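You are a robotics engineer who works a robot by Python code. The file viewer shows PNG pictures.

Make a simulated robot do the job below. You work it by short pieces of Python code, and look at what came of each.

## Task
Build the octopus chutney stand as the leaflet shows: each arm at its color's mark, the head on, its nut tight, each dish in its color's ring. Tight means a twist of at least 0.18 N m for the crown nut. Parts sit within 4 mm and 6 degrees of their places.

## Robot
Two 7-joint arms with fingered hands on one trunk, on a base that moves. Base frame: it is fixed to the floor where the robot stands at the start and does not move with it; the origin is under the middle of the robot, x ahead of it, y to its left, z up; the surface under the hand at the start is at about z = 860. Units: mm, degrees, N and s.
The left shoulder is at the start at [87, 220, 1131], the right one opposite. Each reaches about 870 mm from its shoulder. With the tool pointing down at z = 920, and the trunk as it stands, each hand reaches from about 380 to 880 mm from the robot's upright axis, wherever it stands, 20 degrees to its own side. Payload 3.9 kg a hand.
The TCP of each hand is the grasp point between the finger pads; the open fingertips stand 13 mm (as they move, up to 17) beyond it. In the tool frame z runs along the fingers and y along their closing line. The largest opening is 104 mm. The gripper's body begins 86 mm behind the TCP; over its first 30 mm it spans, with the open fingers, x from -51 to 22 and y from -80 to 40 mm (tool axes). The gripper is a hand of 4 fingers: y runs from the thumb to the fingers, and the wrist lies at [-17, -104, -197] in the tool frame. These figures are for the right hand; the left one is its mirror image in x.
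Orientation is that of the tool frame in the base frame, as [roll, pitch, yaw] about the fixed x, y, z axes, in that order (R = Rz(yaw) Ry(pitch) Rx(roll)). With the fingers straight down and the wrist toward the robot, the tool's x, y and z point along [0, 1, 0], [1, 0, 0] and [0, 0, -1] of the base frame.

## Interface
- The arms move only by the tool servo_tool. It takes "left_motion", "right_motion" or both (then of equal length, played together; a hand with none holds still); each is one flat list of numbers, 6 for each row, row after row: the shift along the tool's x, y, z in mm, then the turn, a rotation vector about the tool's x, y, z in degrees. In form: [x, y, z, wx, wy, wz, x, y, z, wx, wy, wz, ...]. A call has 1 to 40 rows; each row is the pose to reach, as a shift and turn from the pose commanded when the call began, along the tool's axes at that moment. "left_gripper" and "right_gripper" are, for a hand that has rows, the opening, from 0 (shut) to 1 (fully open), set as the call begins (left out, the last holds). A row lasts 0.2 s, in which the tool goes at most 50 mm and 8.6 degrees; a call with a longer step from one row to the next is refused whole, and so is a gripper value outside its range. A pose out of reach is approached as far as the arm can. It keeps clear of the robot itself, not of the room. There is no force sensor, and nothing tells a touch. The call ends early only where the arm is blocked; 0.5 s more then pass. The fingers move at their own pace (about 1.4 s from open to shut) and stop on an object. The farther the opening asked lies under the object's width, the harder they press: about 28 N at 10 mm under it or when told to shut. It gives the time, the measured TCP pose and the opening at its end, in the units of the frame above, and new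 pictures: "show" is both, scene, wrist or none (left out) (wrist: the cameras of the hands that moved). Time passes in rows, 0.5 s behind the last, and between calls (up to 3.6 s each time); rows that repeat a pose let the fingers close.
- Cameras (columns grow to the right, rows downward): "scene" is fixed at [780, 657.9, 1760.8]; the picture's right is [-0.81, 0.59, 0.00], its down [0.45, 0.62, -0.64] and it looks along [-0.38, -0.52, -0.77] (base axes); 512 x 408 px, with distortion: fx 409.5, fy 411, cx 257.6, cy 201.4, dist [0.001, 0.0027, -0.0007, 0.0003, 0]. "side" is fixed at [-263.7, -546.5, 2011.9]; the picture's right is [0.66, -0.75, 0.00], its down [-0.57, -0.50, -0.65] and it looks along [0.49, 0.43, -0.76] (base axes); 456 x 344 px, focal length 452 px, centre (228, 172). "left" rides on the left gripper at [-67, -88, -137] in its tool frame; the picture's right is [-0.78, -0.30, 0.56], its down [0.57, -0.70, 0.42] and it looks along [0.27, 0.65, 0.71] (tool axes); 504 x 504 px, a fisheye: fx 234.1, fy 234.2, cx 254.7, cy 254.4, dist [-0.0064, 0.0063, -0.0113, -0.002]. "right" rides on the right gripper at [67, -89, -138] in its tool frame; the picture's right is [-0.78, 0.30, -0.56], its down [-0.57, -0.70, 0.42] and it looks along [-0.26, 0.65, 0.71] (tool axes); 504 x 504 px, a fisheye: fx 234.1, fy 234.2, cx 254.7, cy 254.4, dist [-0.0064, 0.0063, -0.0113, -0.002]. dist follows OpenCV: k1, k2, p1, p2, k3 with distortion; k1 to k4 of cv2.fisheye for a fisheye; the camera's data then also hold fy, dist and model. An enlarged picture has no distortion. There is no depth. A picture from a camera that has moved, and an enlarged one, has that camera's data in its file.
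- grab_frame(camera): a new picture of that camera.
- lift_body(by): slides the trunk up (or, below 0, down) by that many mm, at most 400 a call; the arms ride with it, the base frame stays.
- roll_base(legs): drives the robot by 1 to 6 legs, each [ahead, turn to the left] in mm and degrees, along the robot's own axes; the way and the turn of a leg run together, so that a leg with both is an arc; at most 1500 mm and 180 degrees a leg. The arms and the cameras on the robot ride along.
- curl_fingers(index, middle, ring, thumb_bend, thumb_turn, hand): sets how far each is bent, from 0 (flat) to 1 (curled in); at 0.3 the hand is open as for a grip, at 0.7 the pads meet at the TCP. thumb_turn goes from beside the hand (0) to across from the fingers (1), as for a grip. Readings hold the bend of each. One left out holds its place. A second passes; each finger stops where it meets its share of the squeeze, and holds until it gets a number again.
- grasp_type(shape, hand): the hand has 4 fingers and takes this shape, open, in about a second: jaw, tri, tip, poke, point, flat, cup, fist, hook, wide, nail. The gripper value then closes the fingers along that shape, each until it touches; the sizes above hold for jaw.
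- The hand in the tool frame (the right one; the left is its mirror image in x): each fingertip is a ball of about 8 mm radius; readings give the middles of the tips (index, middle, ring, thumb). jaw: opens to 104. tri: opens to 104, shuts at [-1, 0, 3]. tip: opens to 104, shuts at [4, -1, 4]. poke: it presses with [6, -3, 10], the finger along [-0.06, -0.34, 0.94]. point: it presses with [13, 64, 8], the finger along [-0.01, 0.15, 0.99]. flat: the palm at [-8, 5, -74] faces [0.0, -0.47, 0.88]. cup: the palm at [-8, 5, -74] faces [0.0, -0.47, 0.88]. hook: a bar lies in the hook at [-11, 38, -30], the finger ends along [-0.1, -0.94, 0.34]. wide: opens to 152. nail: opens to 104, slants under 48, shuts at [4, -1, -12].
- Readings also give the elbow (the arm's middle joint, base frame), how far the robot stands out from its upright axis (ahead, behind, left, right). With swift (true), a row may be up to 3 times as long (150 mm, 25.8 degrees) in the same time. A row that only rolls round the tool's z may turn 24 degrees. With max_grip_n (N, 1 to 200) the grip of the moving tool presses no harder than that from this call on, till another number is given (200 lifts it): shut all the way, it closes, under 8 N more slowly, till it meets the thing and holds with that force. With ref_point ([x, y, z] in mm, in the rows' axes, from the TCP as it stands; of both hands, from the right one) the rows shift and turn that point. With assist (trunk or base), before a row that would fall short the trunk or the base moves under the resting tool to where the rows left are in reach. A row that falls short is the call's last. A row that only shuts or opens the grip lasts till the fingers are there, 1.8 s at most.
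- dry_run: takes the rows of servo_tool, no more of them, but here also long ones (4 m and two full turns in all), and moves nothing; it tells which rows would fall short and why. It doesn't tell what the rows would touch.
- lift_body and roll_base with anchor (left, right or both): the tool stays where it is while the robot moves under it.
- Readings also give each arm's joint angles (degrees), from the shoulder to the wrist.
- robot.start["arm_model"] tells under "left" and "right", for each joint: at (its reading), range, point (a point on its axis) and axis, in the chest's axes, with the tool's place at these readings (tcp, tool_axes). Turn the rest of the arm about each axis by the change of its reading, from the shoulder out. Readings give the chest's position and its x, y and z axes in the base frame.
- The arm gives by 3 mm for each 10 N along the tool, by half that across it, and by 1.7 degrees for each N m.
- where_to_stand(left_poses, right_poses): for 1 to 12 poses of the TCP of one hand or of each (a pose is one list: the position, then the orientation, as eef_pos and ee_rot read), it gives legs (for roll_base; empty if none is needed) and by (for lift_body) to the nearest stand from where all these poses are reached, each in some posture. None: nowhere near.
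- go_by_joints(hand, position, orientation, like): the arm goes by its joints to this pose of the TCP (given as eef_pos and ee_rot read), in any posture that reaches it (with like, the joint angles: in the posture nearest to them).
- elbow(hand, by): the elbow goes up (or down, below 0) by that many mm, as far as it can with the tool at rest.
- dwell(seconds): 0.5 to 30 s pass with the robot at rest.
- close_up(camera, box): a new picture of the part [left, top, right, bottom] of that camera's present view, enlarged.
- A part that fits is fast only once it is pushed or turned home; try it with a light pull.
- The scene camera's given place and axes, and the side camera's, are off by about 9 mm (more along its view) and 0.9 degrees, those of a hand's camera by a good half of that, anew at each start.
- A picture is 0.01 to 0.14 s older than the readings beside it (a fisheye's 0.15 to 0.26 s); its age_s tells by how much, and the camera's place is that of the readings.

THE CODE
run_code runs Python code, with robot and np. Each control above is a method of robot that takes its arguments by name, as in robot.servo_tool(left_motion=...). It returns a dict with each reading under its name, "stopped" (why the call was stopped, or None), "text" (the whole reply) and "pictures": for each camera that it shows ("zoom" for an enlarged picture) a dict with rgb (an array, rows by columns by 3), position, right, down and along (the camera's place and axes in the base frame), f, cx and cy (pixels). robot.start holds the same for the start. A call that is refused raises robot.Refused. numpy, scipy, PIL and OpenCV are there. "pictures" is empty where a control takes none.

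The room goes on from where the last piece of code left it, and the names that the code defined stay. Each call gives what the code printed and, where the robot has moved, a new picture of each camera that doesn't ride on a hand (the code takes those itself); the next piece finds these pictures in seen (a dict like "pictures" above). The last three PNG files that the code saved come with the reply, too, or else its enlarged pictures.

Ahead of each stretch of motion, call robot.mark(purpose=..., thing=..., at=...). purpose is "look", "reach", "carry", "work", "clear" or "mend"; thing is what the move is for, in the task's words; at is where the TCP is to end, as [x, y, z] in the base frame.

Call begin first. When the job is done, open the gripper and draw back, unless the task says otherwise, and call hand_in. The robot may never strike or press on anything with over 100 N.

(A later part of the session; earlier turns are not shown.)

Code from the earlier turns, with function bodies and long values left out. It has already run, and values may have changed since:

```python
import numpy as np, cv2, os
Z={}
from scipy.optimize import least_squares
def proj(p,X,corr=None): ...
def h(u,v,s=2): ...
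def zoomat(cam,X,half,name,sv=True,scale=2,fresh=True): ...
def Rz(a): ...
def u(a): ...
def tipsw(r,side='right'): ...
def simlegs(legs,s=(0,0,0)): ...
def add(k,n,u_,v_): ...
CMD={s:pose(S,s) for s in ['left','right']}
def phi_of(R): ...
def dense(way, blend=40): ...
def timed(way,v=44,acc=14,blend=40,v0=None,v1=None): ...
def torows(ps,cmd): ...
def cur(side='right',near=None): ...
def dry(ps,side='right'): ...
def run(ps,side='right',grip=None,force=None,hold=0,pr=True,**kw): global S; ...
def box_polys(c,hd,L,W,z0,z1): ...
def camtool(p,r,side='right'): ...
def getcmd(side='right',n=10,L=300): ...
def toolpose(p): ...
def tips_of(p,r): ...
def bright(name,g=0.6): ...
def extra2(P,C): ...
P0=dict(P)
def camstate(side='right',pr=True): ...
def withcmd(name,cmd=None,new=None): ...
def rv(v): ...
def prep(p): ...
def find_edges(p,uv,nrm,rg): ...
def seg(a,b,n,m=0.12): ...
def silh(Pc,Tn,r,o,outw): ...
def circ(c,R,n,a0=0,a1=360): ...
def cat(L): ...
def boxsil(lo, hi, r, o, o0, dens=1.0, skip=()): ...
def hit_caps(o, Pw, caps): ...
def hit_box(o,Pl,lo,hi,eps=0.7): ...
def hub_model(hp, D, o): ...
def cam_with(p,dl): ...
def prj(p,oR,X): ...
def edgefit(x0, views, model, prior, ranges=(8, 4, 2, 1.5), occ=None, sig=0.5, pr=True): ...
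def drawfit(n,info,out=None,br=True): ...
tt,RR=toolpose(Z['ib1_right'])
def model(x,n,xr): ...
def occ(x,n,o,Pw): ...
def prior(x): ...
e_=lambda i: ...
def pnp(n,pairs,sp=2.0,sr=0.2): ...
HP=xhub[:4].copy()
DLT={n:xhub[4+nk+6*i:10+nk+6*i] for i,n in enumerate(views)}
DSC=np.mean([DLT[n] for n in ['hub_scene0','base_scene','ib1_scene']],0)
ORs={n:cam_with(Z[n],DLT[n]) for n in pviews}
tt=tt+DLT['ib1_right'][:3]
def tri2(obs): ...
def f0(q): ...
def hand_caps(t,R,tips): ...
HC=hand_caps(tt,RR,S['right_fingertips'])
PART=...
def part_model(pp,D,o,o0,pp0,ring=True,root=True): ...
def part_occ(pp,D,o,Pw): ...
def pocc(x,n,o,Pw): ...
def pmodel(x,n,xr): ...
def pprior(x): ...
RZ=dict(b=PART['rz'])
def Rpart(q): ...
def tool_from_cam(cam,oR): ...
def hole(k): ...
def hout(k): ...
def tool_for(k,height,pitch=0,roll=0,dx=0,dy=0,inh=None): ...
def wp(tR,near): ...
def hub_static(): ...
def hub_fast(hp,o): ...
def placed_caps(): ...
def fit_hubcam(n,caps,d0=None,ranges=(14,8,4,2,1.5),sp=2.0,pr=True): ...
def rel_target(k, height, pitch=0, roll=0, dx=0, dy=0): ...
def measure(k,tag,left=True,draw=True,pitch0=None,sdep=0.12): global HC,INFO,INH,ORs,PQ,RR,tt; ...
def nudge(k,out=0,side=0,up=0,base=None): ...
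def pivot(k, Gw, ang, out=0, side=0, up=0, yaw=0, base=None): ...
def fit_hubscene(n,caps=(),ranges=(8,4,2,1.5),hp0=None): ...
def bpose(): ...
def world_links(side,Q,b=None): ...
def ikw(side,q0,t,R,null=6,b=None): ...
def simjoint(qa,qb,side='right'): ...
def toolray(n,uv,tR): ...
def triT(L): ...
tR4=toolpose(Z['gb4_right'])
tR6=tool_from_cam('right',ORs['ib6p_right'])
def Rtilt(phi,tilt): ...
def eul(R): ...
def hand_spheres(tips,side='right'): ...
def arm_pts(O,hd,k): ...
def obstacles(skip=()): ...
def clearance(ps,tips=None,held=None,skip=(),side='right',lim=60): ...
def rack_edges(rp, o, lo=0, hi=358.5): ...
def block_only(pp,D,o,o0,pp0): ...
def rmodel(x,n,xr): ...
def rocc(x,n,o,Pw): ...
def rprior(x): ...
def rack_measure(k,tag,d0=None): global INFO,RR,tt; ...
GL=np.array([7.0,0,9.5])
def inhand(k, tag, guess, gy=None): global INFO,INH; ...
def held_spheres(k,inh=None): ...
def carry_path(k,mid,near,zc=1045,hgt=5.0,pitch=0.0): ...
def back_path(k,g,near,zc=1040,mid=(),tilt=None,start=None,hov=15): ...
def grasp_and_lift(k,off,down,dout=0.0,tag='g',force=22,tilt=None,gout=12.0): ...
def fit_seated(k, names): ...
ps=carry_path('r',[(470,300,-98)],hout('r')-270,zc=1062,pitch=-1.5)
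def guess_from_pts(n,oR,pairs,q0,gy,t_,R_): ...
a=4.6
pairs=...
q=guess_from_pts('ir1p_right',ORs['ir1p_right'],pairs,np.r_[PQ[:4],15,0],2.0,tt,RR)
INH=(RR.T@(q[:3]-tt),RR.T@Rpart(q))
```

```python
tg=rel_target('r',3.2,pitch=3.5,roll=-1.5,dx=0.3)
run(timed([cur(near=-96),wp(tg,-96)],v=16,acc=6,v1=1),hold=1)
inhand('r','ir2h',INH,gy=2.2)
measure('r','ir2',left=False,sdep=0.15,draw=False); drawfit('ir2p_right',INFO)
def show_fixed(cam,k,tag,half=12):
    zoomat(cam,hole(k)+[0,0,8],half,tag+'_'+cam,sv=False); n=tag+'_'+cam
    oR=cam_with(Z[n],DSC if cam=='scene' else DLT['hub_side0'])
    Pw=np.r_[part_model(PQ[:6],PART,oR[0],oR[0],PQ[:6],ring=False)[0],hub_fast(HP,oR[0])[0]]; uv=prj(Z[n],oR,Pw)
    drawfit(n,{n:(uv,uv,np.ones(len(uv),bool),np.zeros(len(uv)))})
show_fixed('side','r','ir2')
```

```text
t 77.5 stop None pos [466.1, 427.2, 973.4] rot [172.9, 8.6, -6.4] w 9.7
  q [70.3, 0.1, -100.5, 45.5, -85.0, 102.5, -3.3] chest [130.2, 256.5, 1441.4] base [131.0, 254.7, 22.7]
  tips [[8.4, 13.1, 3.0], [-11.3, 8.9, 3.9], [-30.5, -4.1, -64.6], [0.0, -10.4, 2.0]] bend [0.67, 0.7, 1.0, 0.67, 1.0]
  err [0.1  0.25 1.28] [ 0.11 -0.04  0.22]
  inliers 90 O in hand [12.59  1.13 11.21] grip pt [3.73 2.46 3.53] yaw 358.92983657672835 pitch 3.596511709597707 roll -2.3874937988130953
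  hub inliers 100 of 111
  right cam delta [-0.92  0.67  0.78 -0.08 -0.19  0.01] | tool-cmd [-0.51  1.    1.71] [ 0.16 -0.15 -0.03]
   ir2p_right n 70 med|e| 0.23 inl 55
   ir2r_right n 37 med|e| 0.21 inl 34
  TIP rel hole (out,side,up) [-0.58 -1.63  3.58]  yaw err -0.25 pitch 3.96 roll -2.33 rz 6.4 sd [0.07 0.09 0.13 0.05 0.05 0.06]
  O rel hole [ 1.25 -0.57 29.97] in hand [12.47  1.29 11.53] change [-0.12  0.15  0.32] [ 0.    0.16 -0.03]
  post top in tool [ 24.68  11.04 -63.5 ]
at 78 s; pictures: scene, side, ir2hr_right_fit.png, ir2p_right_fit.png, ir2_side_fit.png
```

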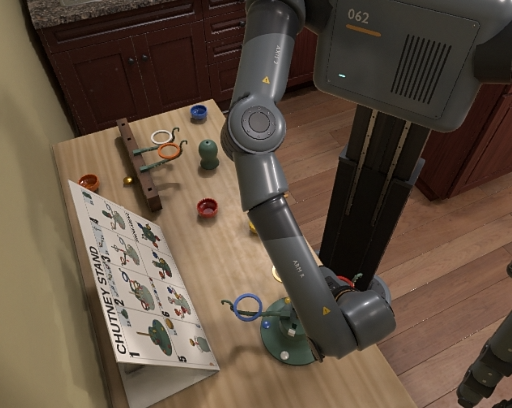

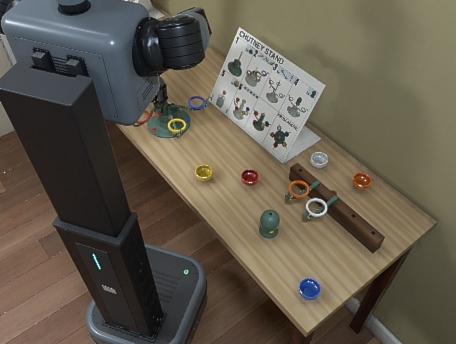

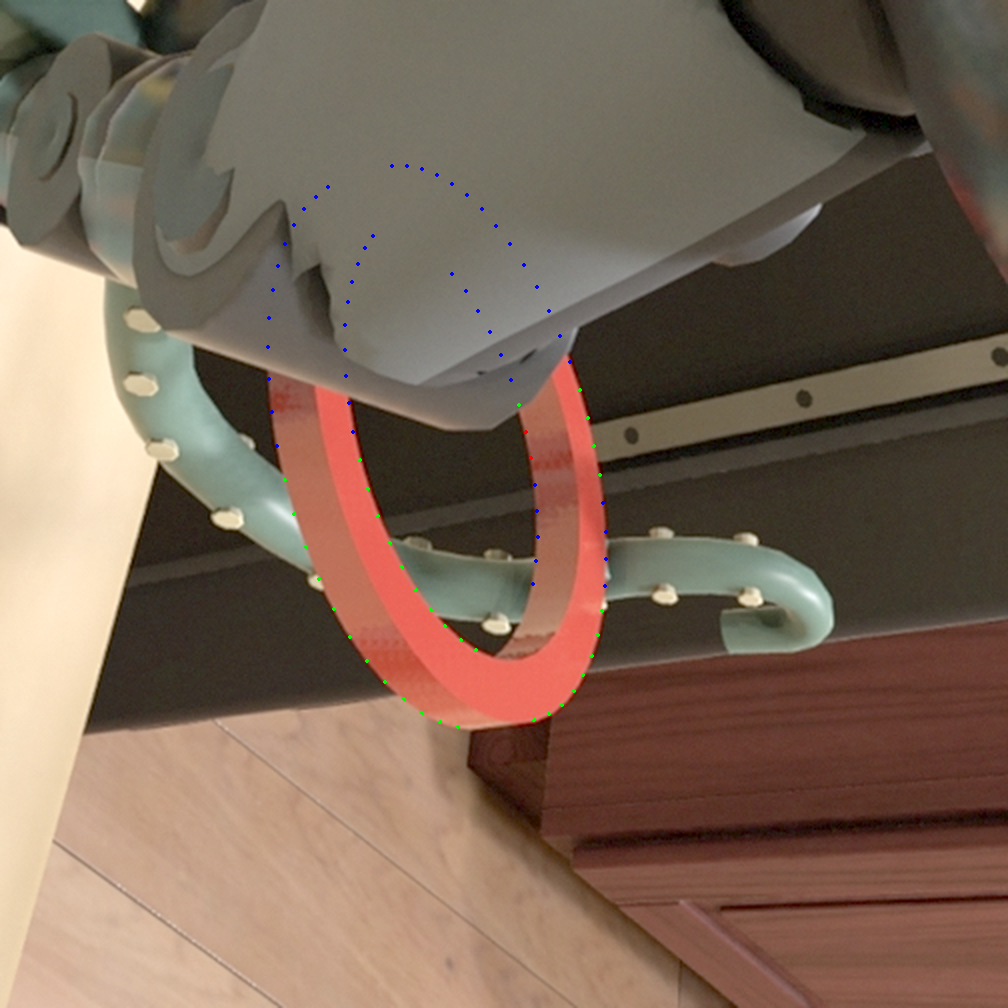

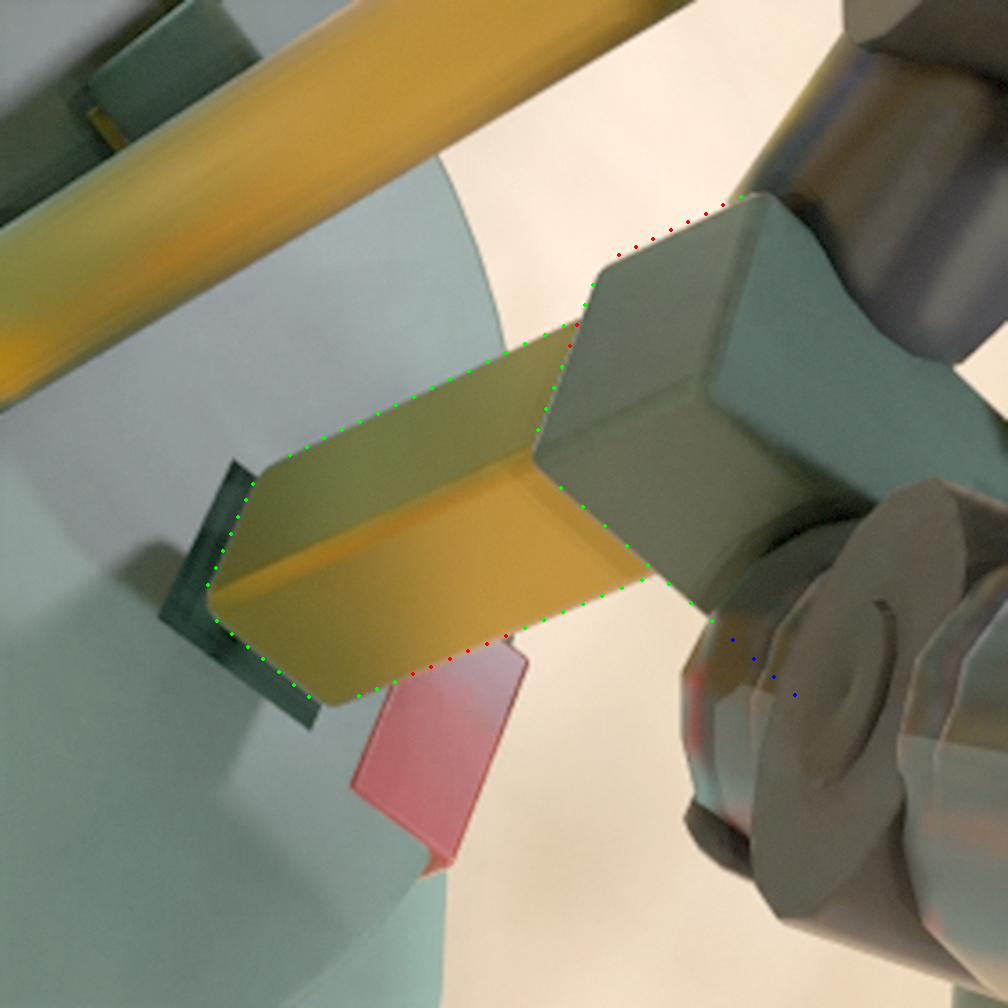

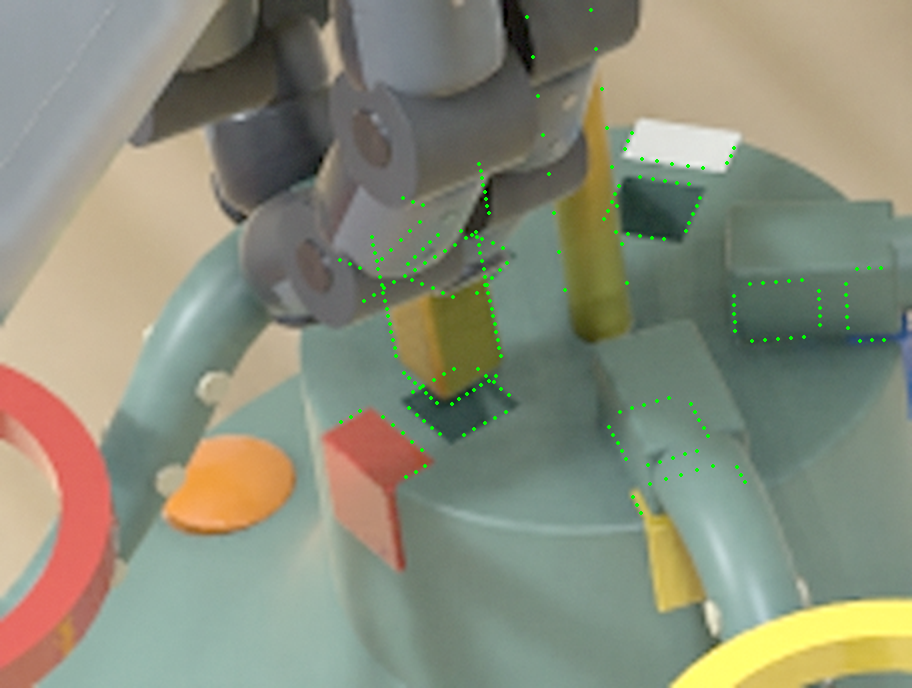

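```python
def refit_with(k,tag,cams,half=9,zmax=-8):
    global PQ,INH,INFO
    pv=[tag+'p_right',tag+'r_right']
    for cam in cams:
        n=tag+'p_'+cam; zoomat(cam,hole(k)+[0,0,4],half,n,sv=False); d0=DSC if cam=='scene' else DLT['hub_side0']
        O=PQ[:3]; Rp=Rpart(PQ); caps=HC+[(O-Rp@[0,0,24],O+Rp@[0,0,6],8)]
        d,sd,info=fit_hubcam(n,caps,d0=d0.copy(),ranges=(3,2,1.5),sp=0.5,pr=False); ORs[n]=cam_with(Z[n],d); pv.append(n)
    def model(x,n,xr):
        oR=ORs[n]; return (oR,)+part_model(x[:6],dict(PART,rz=x[6]),oR[0],oR[0],xr[:6],ring='r_right' in n,root='r_right' not in n)
    def occ(x,n,o,Pw):
        m=part_occ(x[:6],PART,o,Pw)|(Pw[:,2]<HP[2]+0.3)&(np.linalg.norm(Pw-HP[:3],axis=1)<45)
        if n.endswith('r_right'): return m|hit_caps(RR.T@(o-tt),(Pw-tt)@RR,[([0,-10,2],[-2,-30,-35],9),([-2,-30,-35],[-5,-22,-90],13)])
        if not n.endswith('right'): m|=((Pw-x[:3])@Rpart(x))[:,2]>zmax
        return m|hit_caps(o,Pw,[(a,b,r-1.5) for a,b,r in HC]+[(HP[:3],HP[:3]+[0,0,102],4.5)])
    x,sd,INFO=edgefit(PQ,pv,model,lambda x:np.r_[(x[:3]-PQ[:3])/2,(x[6]-RZ[k])/0.3],(5,3,2,1.5),occ)
    PQ=x; Rp=Rpart(x); tip=x[:3]-Rp@[0,0,PART['Lp']]; e=Rz(-hout(k))@(tip-hole(k)); INH=(RR.T@(x[:3]-tt),RR.T@Rp)
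    print('  TIP',e,' yaw err %.2f pitch %.2f roll %.2f'%(x[3]-hout(k),x[4],x[5]),'in hand',INH[0],'grip',INH[0]+INH[1]@GL)
    for n in pv[2:]: drawfit(n,INFO)
refit_with('r','ir2',['side'],zmax=-12)
```

```text
ir2p_right n 69 med|e| 0.50 inl 43
   ir2r_right n 37 med|e| 0.28 inl 32
   ir2p_side n 29 med|e| 0.24 inl 26
  TIP [-0.96 -2.16  4.39]  yaw err 0.06 pitch 4.15 roll -2.16 in hand [12.64  0.8  10.63] grip [3.73 2.13 3.  ]
at 78 s; pictures: ir2p_side_fit.png
```

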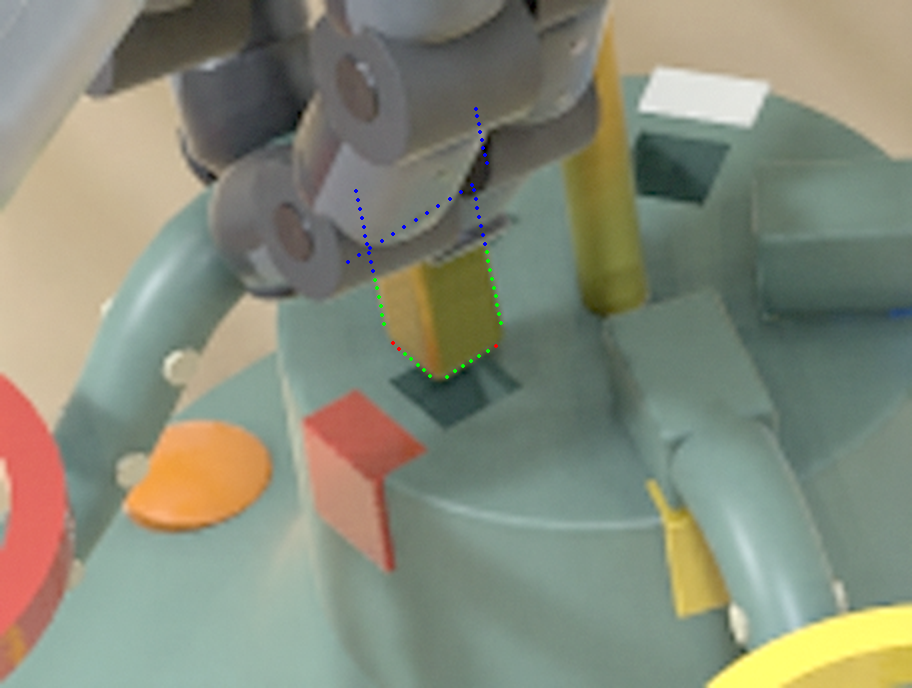

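```python
OFF=[tt-CMD['right'][0]]
run([nudge('r',0.4,0.9,-1.2),nudge('r',0.75,1.65,-2.4),nudge('r',0.85,1.85,-2.8)],hold=1)
measure('r','ir3',left=False,sdep=0.05,draw=False); refit_with('r','ir3',['side'],zmax=-12); drawfit('ir3p_right',INFO)
```

```text
t 78.6 stop None pos [465.4, 426.4, 969.4] rot [172.9, 8.5, -6.4] w 8.2
  q [69.9, 0.2, -100.8, 45.6, -85.2, 102.1, -3.1] chest [130.2, 256.5, 1441.4] base [131.0, 254.7, 22.7]
  tips [[8.1, 11.8, 3.0], [-11.3, 8.9, 3.9], [-30.5, -4.1, -64.6], [0.0, -10.4, 2.0]] bend [0.67, 0.7, 1.0, 0.67, 1.0]
  err [0.45 1.2  0.08] [ 0.1  -0.14  0.22]
  hub inliers 97 of 107
  right cam delta [-0.62 -0.17  2.24 -0.26  0.12  0.1 ] | tool-cmd [-1.55  0.27  0.97] [0.01 0.05 0.05]
   ir3p_right n 63 med|e| 0.20 inl 56
   ir3r_right n 37 med|e| 0.26 inl 35
  TIP rel hole (out,side,up) [ 0.89  0.77 -0.05]  yaw err 0.21 pitch 4.37 roll -2.00 rz 6.3 sd [0.05 0.05 0.08 0.04 0.05 0.06]
  O rel hole [ 2.9   1.7  26.32] in hand [12.67  0.83 11.52] change [0.04 0.03 0.89] [-0.01  0.39  0.08]
  post top in tool [ 25.72   9.06 -67.63]
   ir3p_right n 61 med|e| 0.21 inl 55
   ir3r_right n 37 med|e| 0.25 inl 35
   ir3p_side n 15 med|e| 0.85 inl 7
  TIP [ 0.88  0.77 -0.06]  yaw err 0.21 pitch 4.38 roll -2.02 in hand [12.68  0.84 11.53] grip [3.71 2.17 3.97]
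at 79 s; pictures: scene, side, ir3p_side_fit.png, ir3p_right_fit.png
```

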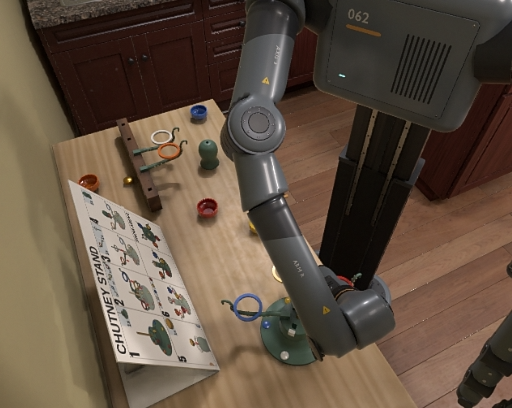

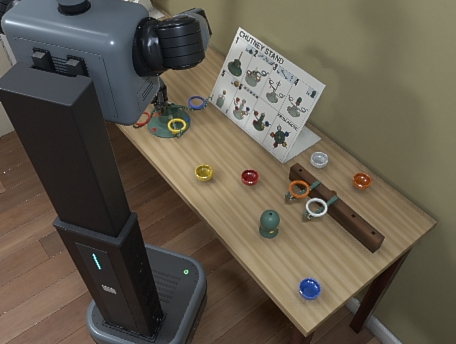

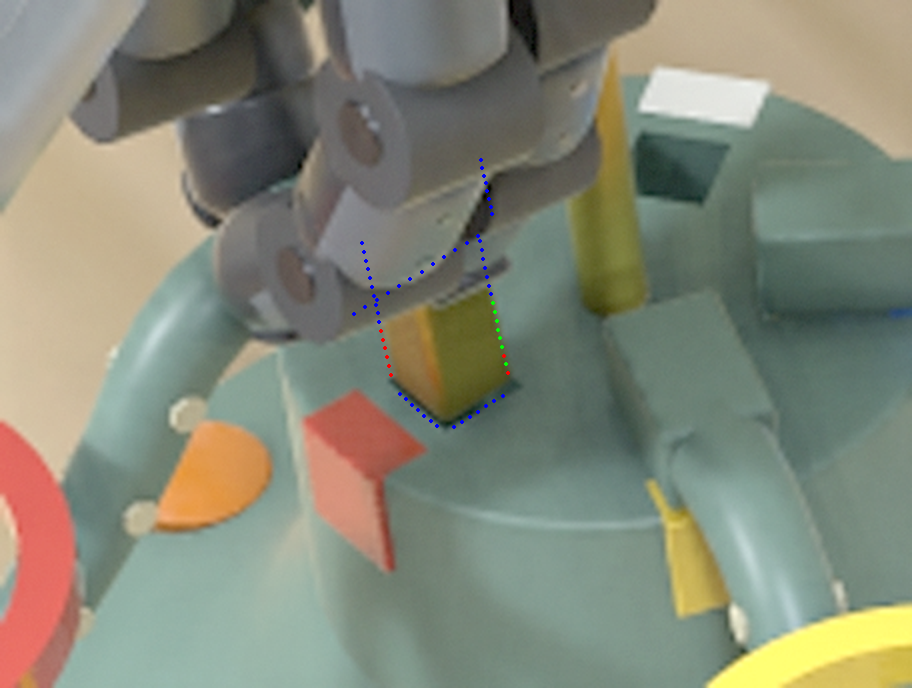

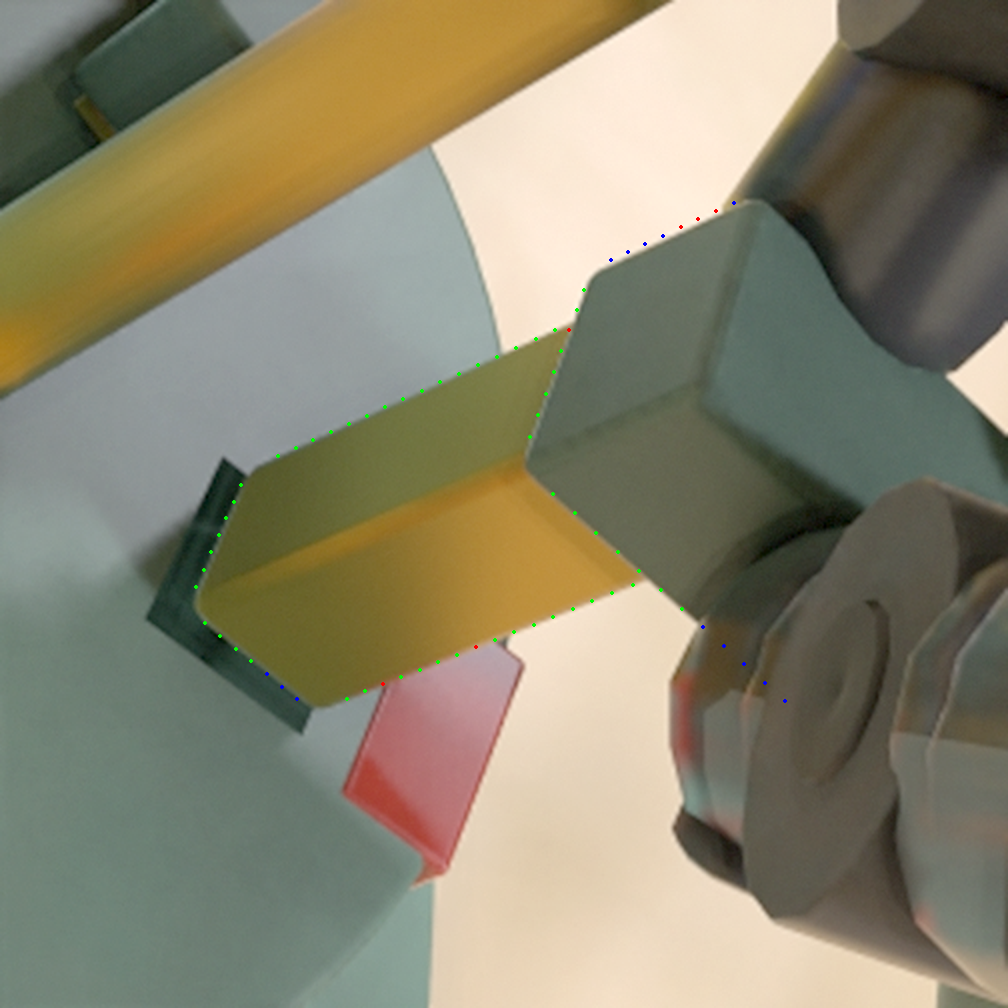

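```python
OFF=[tt-CMD['right'][0]]
INH=(INH[0]+np.array([0.3,-0.45,-1.0]),INH[1])
robot.mark(purpose='work',thing='red arm',at=[float(v) for v in hole('r')+12*u(hout('r'))+[0,0,12]])
run([nudge('r',-0.1,-0.05,-1.0),nudge('r',-0.2,-0.1,-2.5),nudge('r',-0.3,-0.15,-4),nudge('r',-0.45,-0.2,-5.5)])
measure('r','ir4',left=False,sdep=0.05,draw=False); drawfit('ir4p_right',INFO); show_fixed('side','r','ir4',9)
```

```text
t 79.9 stop None pos [465.0, 425.1, 964.2] rot [172.9, 8.6, -6.4] w 8.1
  q [69.4, -0.5, -101.1, 44.1, -85.4, 101.8, -3.9] chest [130.1, 256.4, 1441.4] base [131.0, 254.7, 22.7]
  tips [[8.1, 11.8, 3.0], [-11.3, 8.9, 3.9], [-30.5, -4.1, -64.6], [0.0, -10.4, 2.0]] bend [0.67, 0.7, 1.0, 0.67, 1.0]
  err [-0.42 -0.25  0.38] [ 0.11 -0.04  0.22]
  hub inliers 97 of 111
  right cam delta [-1.81 -0.65  1.29 -0.17  0.09  0.05] | tool-cmd [-0.91  0.28  1.46] [-0.02  0.05  0.11]
   ir4p_right n 51 med|e| 0.50 inl 32
   ir4r_right n 37 med|e| 0.31 inl 30
  TIP rel hole (out,side,up) [-0.47  0.16 -4.58]  yaw err 0.53 pitch 4.71 roll -1.65 rz 6.4 sd [0.05 0.06 0.08 0.04 0.06 0.09]
  O rel hole [ 1.7   0.94 21.79] in hand [12.71  0.43 10.99] change [-0.27  0.04  0.46] [0.32 0.32 0.28]
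  post top in tool [ 23.89  10.02 -72.32]
at 80 s; pictures: scene, side, ir4p_right_fit.png, ir4_side_fit.png
```

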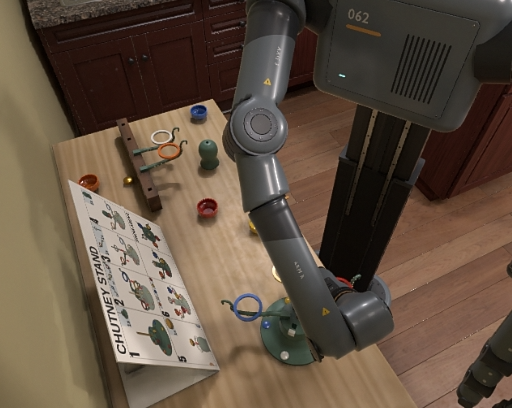

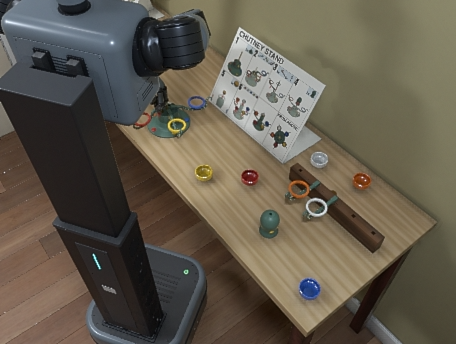

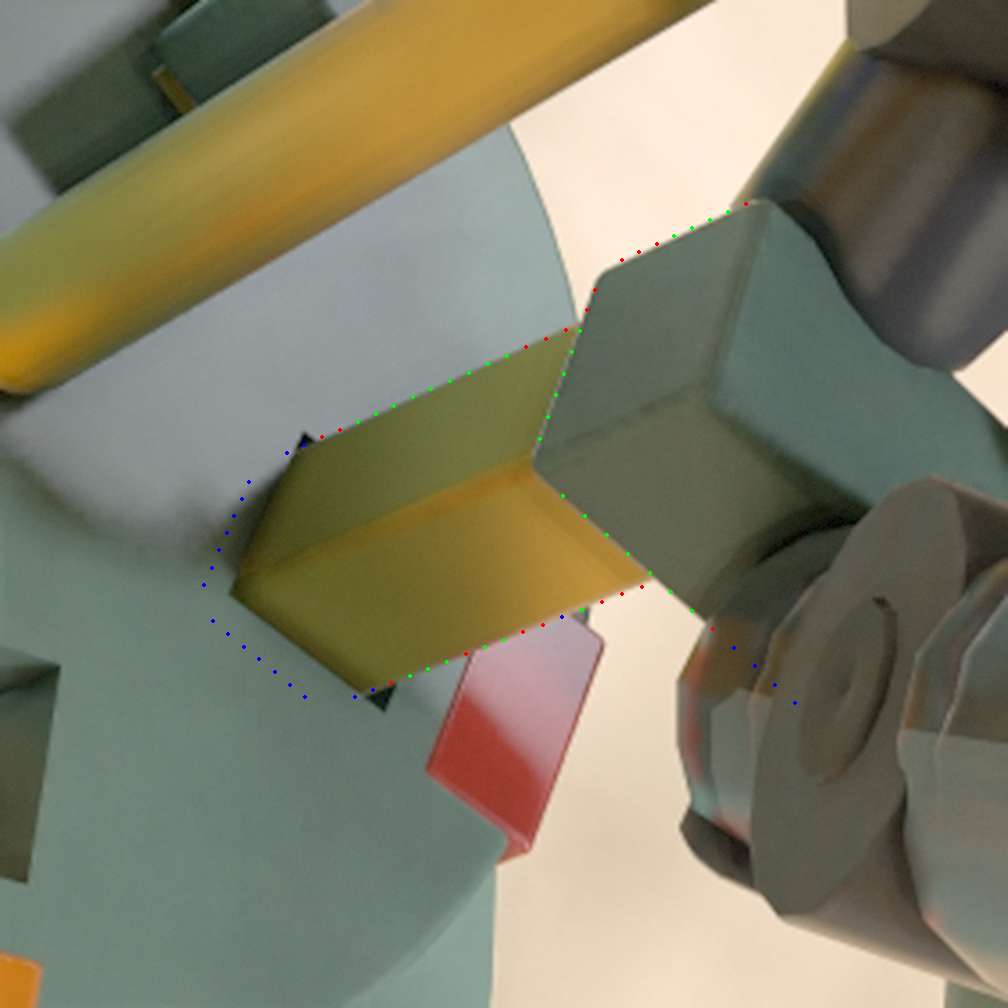

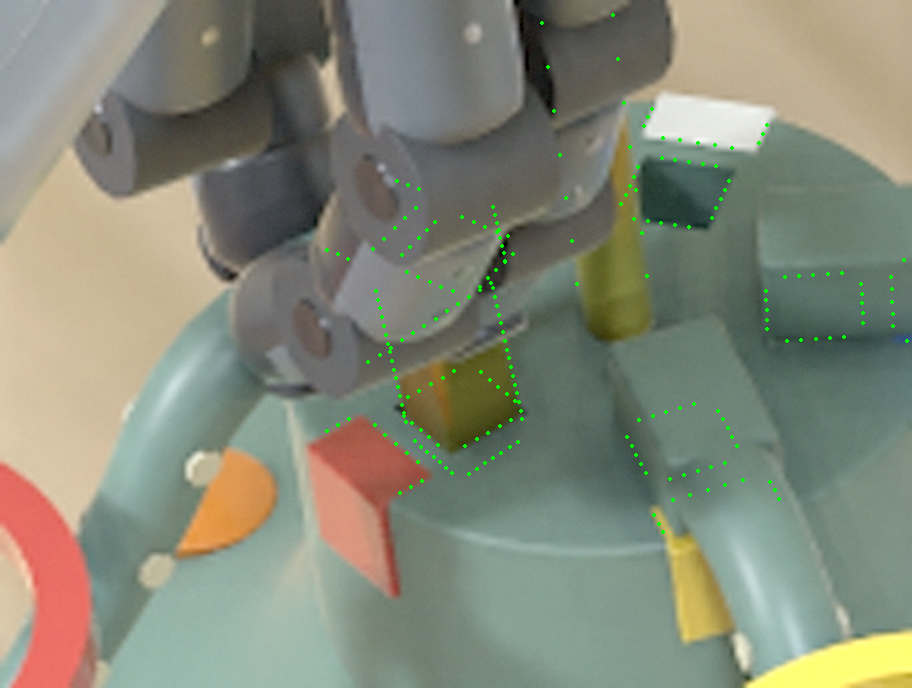

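```python
OFF=[tt-CMD['right'][0]]
Gw=PQ[:3]+Rpart(PQ)@[18,0,14]
ps=[pivot('r',Gw,0.3,-0.4,-0.2,-1.3),pivot('r',Gw,1.5,-0.9,-0.4,-2.7),pivot('r',Gw,3,-1.4,-0.6,-4),pivot('r',Gw,4.5,-1.8,-0.7,-5.3),pivot('r',Gw,5.6,-2.0,-0.7,-6.8),pivot('r',Gw,6,-2.1,-0.7,-8.5)]
run(ps,hold=1)
INH=(INH[0]+[-1.5,0,2.0],INH[1]@rv([0,-6.5,0]))
measure('r','ir5',left=False,sdep=0.15,draw=False); drawfit('ir5p_right',INFO); drawfit('ir5r_right',INFO)
zoomat('side',hole('r')+30*u(hout('r'))+[0,0,10],22,'ir5_side')
```

```text
t 81.4 stop None pos [465.3, 428.2, 957.7] rot [173.0, 2.9, -6.5] w 8.2
  q [68.4, -2.2, -100.3, 43.9, -90.5, 101.9, 0.9] chest [129.3, 256.6, 1439.8] base [131.0, 254.6, 22.7]
  tips [[8.1, 11.8, 3.0], [-11.3, 8.9, 3.9], [-30.5, -4.1, -64.6], [0.0, -10.4, 2.0]] bend [0.68, 0.7, 1.0, 0.67, 1.0]
  err [-2.22  2.38  1.53] [0.22 0.25 0.13]
  hub inliers 87 of 101
  right cam delta [ 0.56 -1.49  2.82 -0.12  0.4   0.04] | tool-cmd [-3.35  0.74  3.53] [0.19 0.72 0.05]
   ir5p_right n 34 med|e| 0.17 inl 31
   ir5r_right n 40 med|e| 0.31 inl 40
  TIP rel hole (out,side,up) [ -0.54  -0.46 -10.24]  yaw err -0.11 pitch 5.23 roll -1.55 rz 6.0 sd [0.09 0.13 0.18 0.07 0.07 0.1 ]
  O rel hole [ 1.87  0.25 16.1 ] in hand [11.92  0.48 12.22] change [ 0.71  0.05 -0.77] [ 0.23  1.72 -0.72]
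  post top in tool [ 30.66  11.05 -75.29]
at 81 s; pictures: scene, side, ir5p_right_fit.png, ir5r_right_fit.png, ir5_side.png
```

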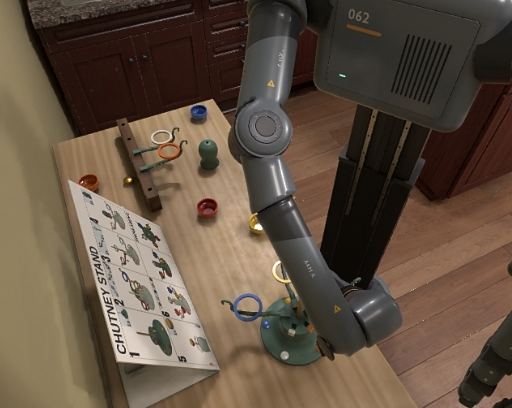

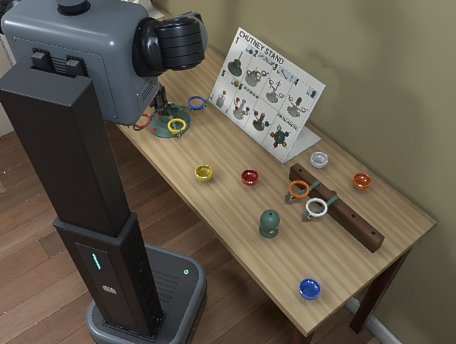

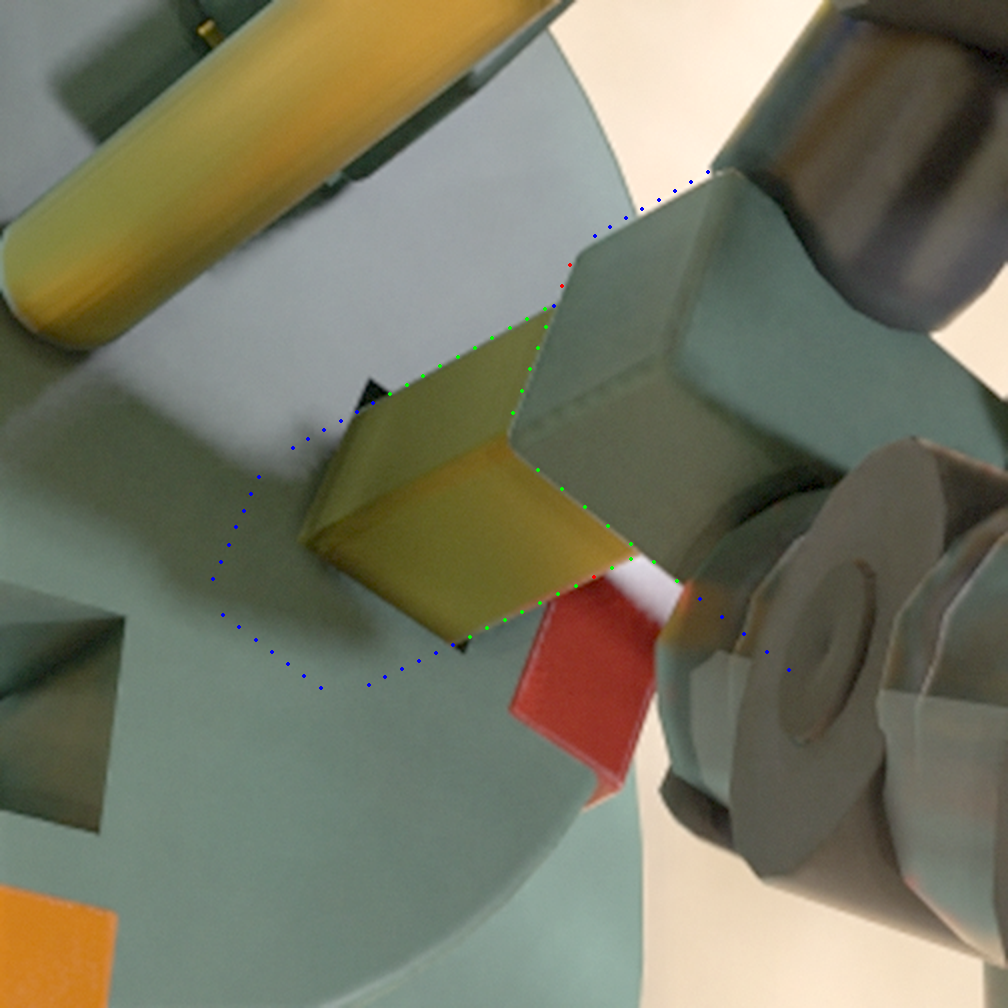

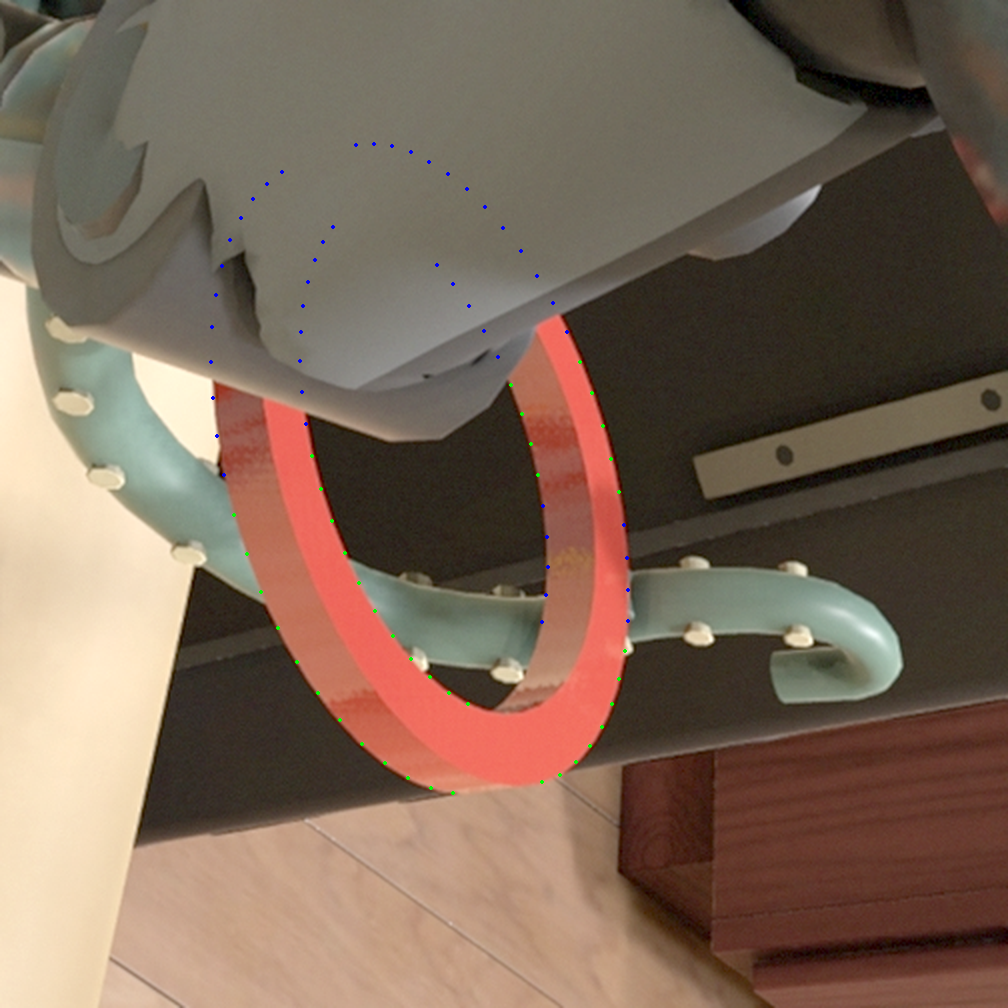

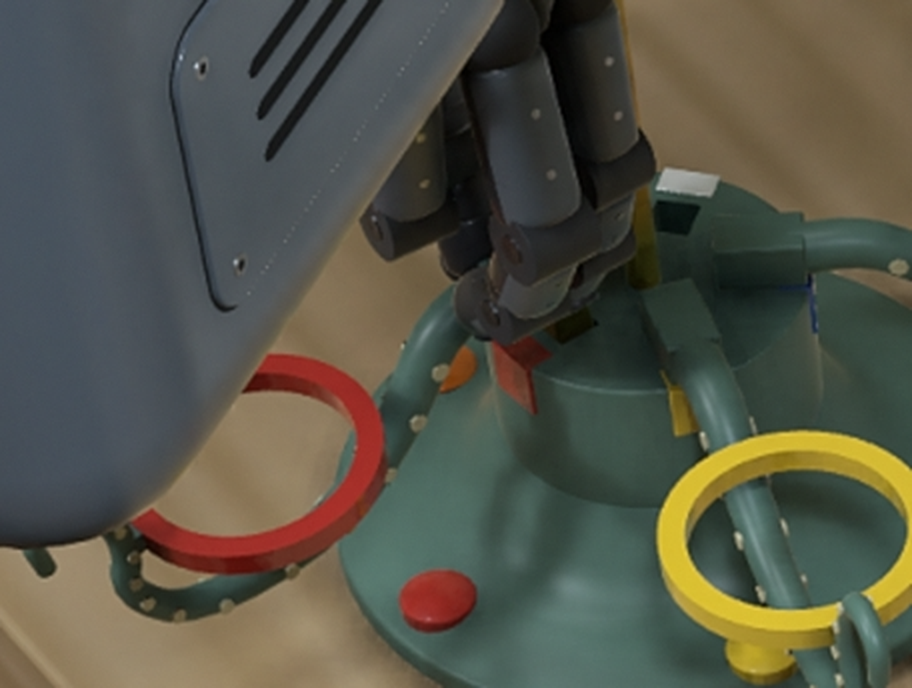

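```python
def base_model(hp,o):
    c=np.array([hp[0],hp[1],0.]); L=[hub_fast(hp,o)]
    return cat(L)
zoomat('side',HP[:3]+[0,0,-20],24,'chk_side',sv=False)
def flow(n0,n1,Pw,half=14):
    # picture shift of small patches around world points between two enlargements of a fixed camera
    out=[]
    for X in Pw:
        im=[]
        for n in (n0,n1):
            p=Z[n]; c=proj(p,X)[0]; s=p['f']/3000.; M=np.array([[s,0,c[0]-half*2*s],[0,s,c[1]-half*2*s]])
            im.append(cv2.warpAffine(p['rgb'].astype(np.float32).mean(2),M,(half*4,half*4),flags=cv2.INTER_CUBIC|cv2.WARP_INVERSE_MAP))
        w=np.eye(2,3,dtype=np.float32)
        try: cc,w=cv2.findTransformECC(im[0],im[1],w,cv2.MOTION_TRANSLATION,(3,100,1e-5),None,3)
        except Exception: cc=0
        out.append((round(cc,2),(w[:,2]*np.linalg.norm(X-Z[n0]['position'])/3000).round(2).tolist()))
    return out
print(flow('yd_side','chk_side',[P0['dotr'],P0['dotb'],HP[:3]+34*u(hout('w')),hole('b')+[0,0,8]]))
```

```text
[(0.39, [3.24, 3.96]), (0.99, [-0.39, 0.29]), (0.94, [0.15, 0.01]), (0.94, [-0.18, 0.09])]
at 81 s; pictures: 375_zoom.png
```

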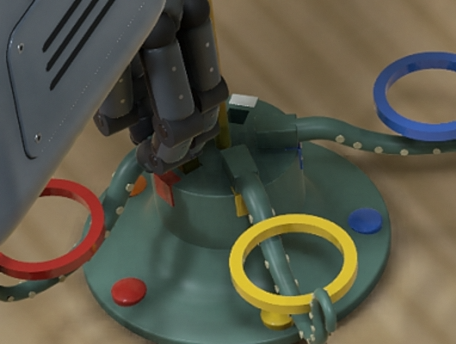

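```python
run([nudge('r',0.3,0,0.5),nudge('r',0.3,0,0.5),nudge('r',0.3,0,0),nudge('r',0.3,0,-1.2),nudge('r',0.3,0,-2.5)],grip=0,force=8,hold=1)
INH=(INH[0]+[-0.5,0,0.5],INH[1]@rv([0,-2,0]))
measure('r','ir6',left=False,sdep=0.15,draw=False); drawfit('ir6p_right',INFO); drawfit('ir6r_right',INFO)
```

```text
t 82.8 stop None pos [466.4, 426.3, 954.8] rot [173.0, 2.8, -6.5] w 8.2
  q [66.9, -2.2, -98.1, 43.5, -93.5, 102.7, 0.7] chest [128.3, 256.9, 1441.1] base [131.0, 254.7, 22.6]
  tips [[8.3, 13.0, 4.1], [-10.9, 11.3, 4.8], [-30.5, -4.1, -64.6], [0.5, -12.8, 2.9]] bend [0.67, 0.68, 1.0, 0.67, 1.0]
  err [-0.82  0.45  1.13] [0.21 0.15 0.13]
  hub inliers 84 of 98
  right cam delta [-0.22 -1.02  1.27 -0.15  0.07  0.04] | tool-cmd [-1.52  0.41  1.99] [ 0.11  0.3  -0.01]
   ir6p_right n 33 med|e| 0.32 inl 28
   ir6r_right n 41 med|e| 0.22 inl 32
  TIP rel hole (out,side,up) [  0.06   0.92 -16.06]  yaw err -0.24 pitch 2.98 roll 0.08 rz 6.7 sd [0.1  0.14 0.21 0.08 0.09 0.1 ]
  O rel hole [ 1.43  0.88 10.37] in hand [10.81  0.75 14.1 ] change [-0.61  0.27  1.39] [ 1.6  -0.67 -0.05]
  post top in tool [ 29.46  11.39 -79.01]
at 83 s; pictures: scene, side, ir6p_right_fit.png, ir6r_right_fit.png
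```

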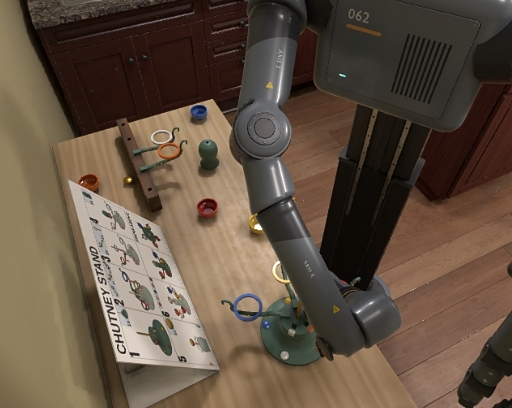

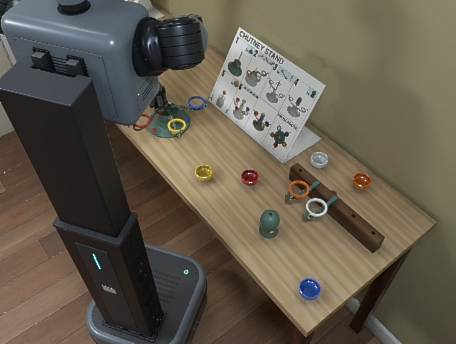

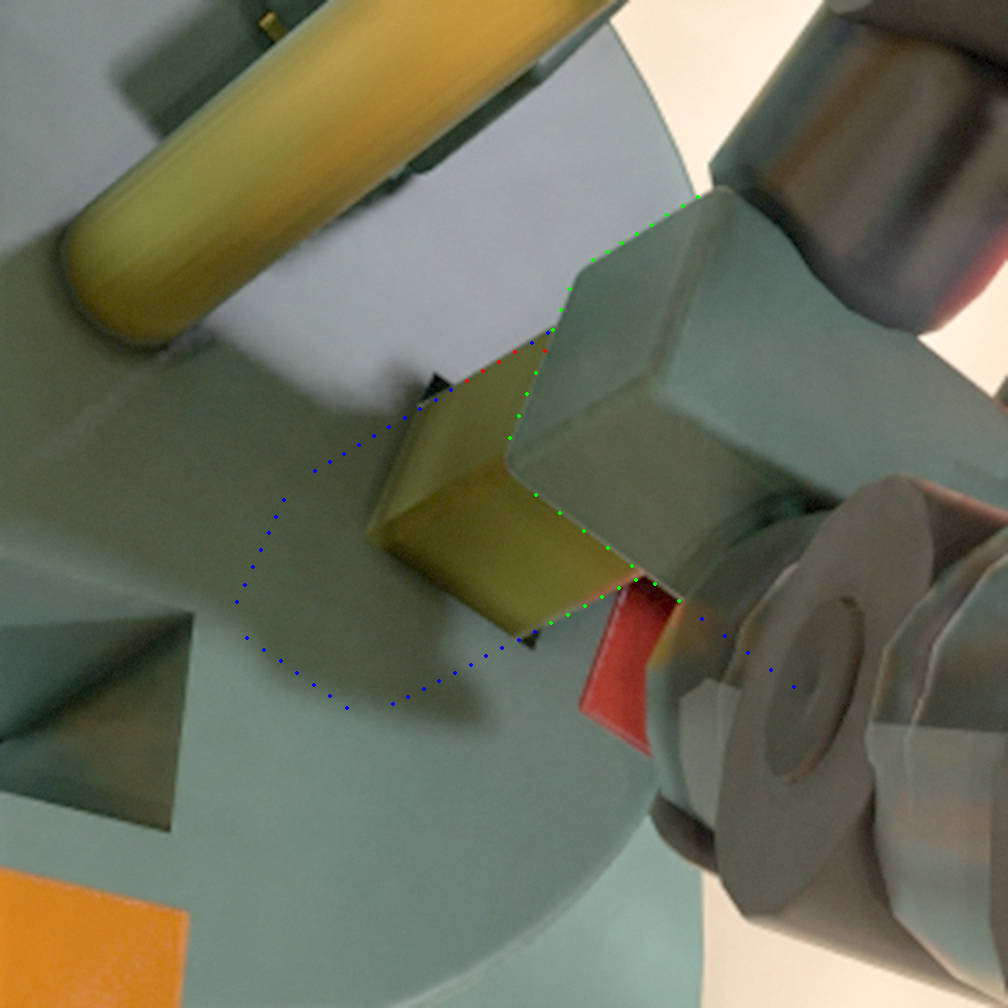

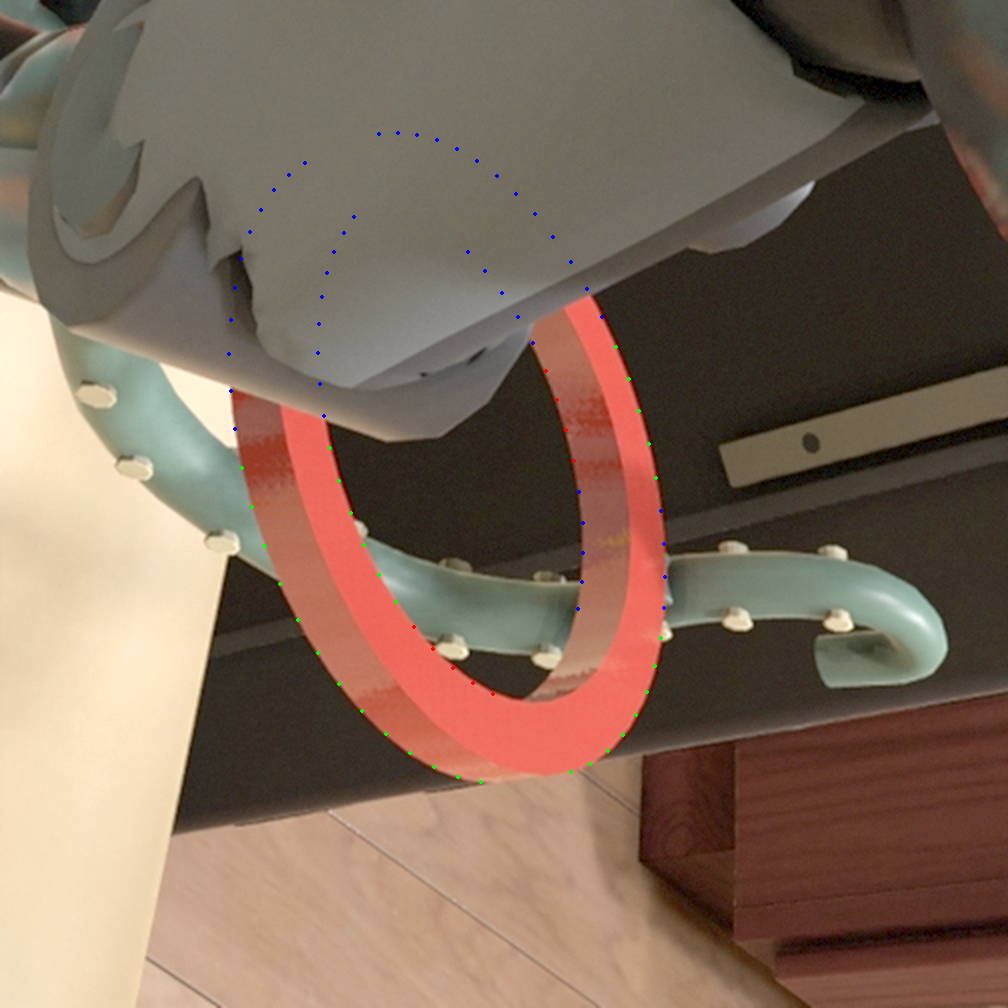

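```python
OFF=[tt-CMD['right'][0]]
Gw=PQ[:3]+Rpart(PQ)@GL
def roll_about(k,Gw,ang,base):
    tc,Rc=base; Rr=rv(ang*u(hout(k))); Gc=Gw-OFF[0]; return (Gc+Rr@(tc-Gc),Rr@Rc)
print(wp(roll_about('r',Gw,-3,CMD['right']),-96)[2],wp(CMD['right'],-96)[2])
ps=[nudge('r',o_,s_,z_,base=roll_about('r',Gw,a_,CMD['right'])) for a_,o_,s_,z_ in [(-0.5,0,0,-1.5),(-1.3,-0.1,-0.1,-4),(-2.2,-0.2,-0.2,-7),(-3,-0.3,-0.2,-10),(-3,-0.3,-0.2,-12.5)]]
run(ps,hold=1)
INH=(INH[0],INH[1]@rv([3,-1,0]))
measure('r','ir7',left=False,sdep=0.3,draw=False); drawfit('ir7p_right',INFO)
```

```text
[-4.19 -2.64  0.1 ] [-7.19 -2.64  0.17]
t 84.2 stop None pos [466.4, 425.9, 943.7] rot [176.0, 2.7, -6.6] w 7.7
  q [66.2, -0.6, -98.2, 45.7, -94.3, 99.2, 1.5] chest [128.7, 255.9, 1441.3] base [131.0, 254.7, 22.6]
  tips [[8.8, 13.6, 4.2], [-10.9, 11.3, 4.8], [-30.5, -4.1, -64.6], [0.0, -12.5, 2.9]] bend [0.67, 0.68, 1.0, 0.67, 1.0]
  err [-1.11  0.16  2.4 ] [ 0.2   0.05 -0.11]
  hub inliers 77 of 94
  right cam delta [-1.25  0.44  0.97 -0.14  0.21  0.01] | tool-cmd [-1.53  0.64  4.02] [ 0.12  0.16 -0.08]
   ir7p_right n 23 med|e| 0.20 inl 20
   ir7r_right n 40 med|e| 0.20 inl 38
  TIP rel hole (out,side,up) [ -0.29  -0.38 -25.93]  yaw err -0.18 pitch 2.18 roll -0.72 rz 6.2 sd [0.15 0.2  0.32 0.11 0.12 0.13]
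  O rel hole [ 0.72 -0.05  0.52] in hand [11.2   0.75 13.49] change [ 0.39  0.   -0.61] [-0.78  0.07  0.25]
  post top in tool [ 28.87   8.12 -89.71]
at 84 s; pictures: scene, side, ir7p_right_fit.png
```

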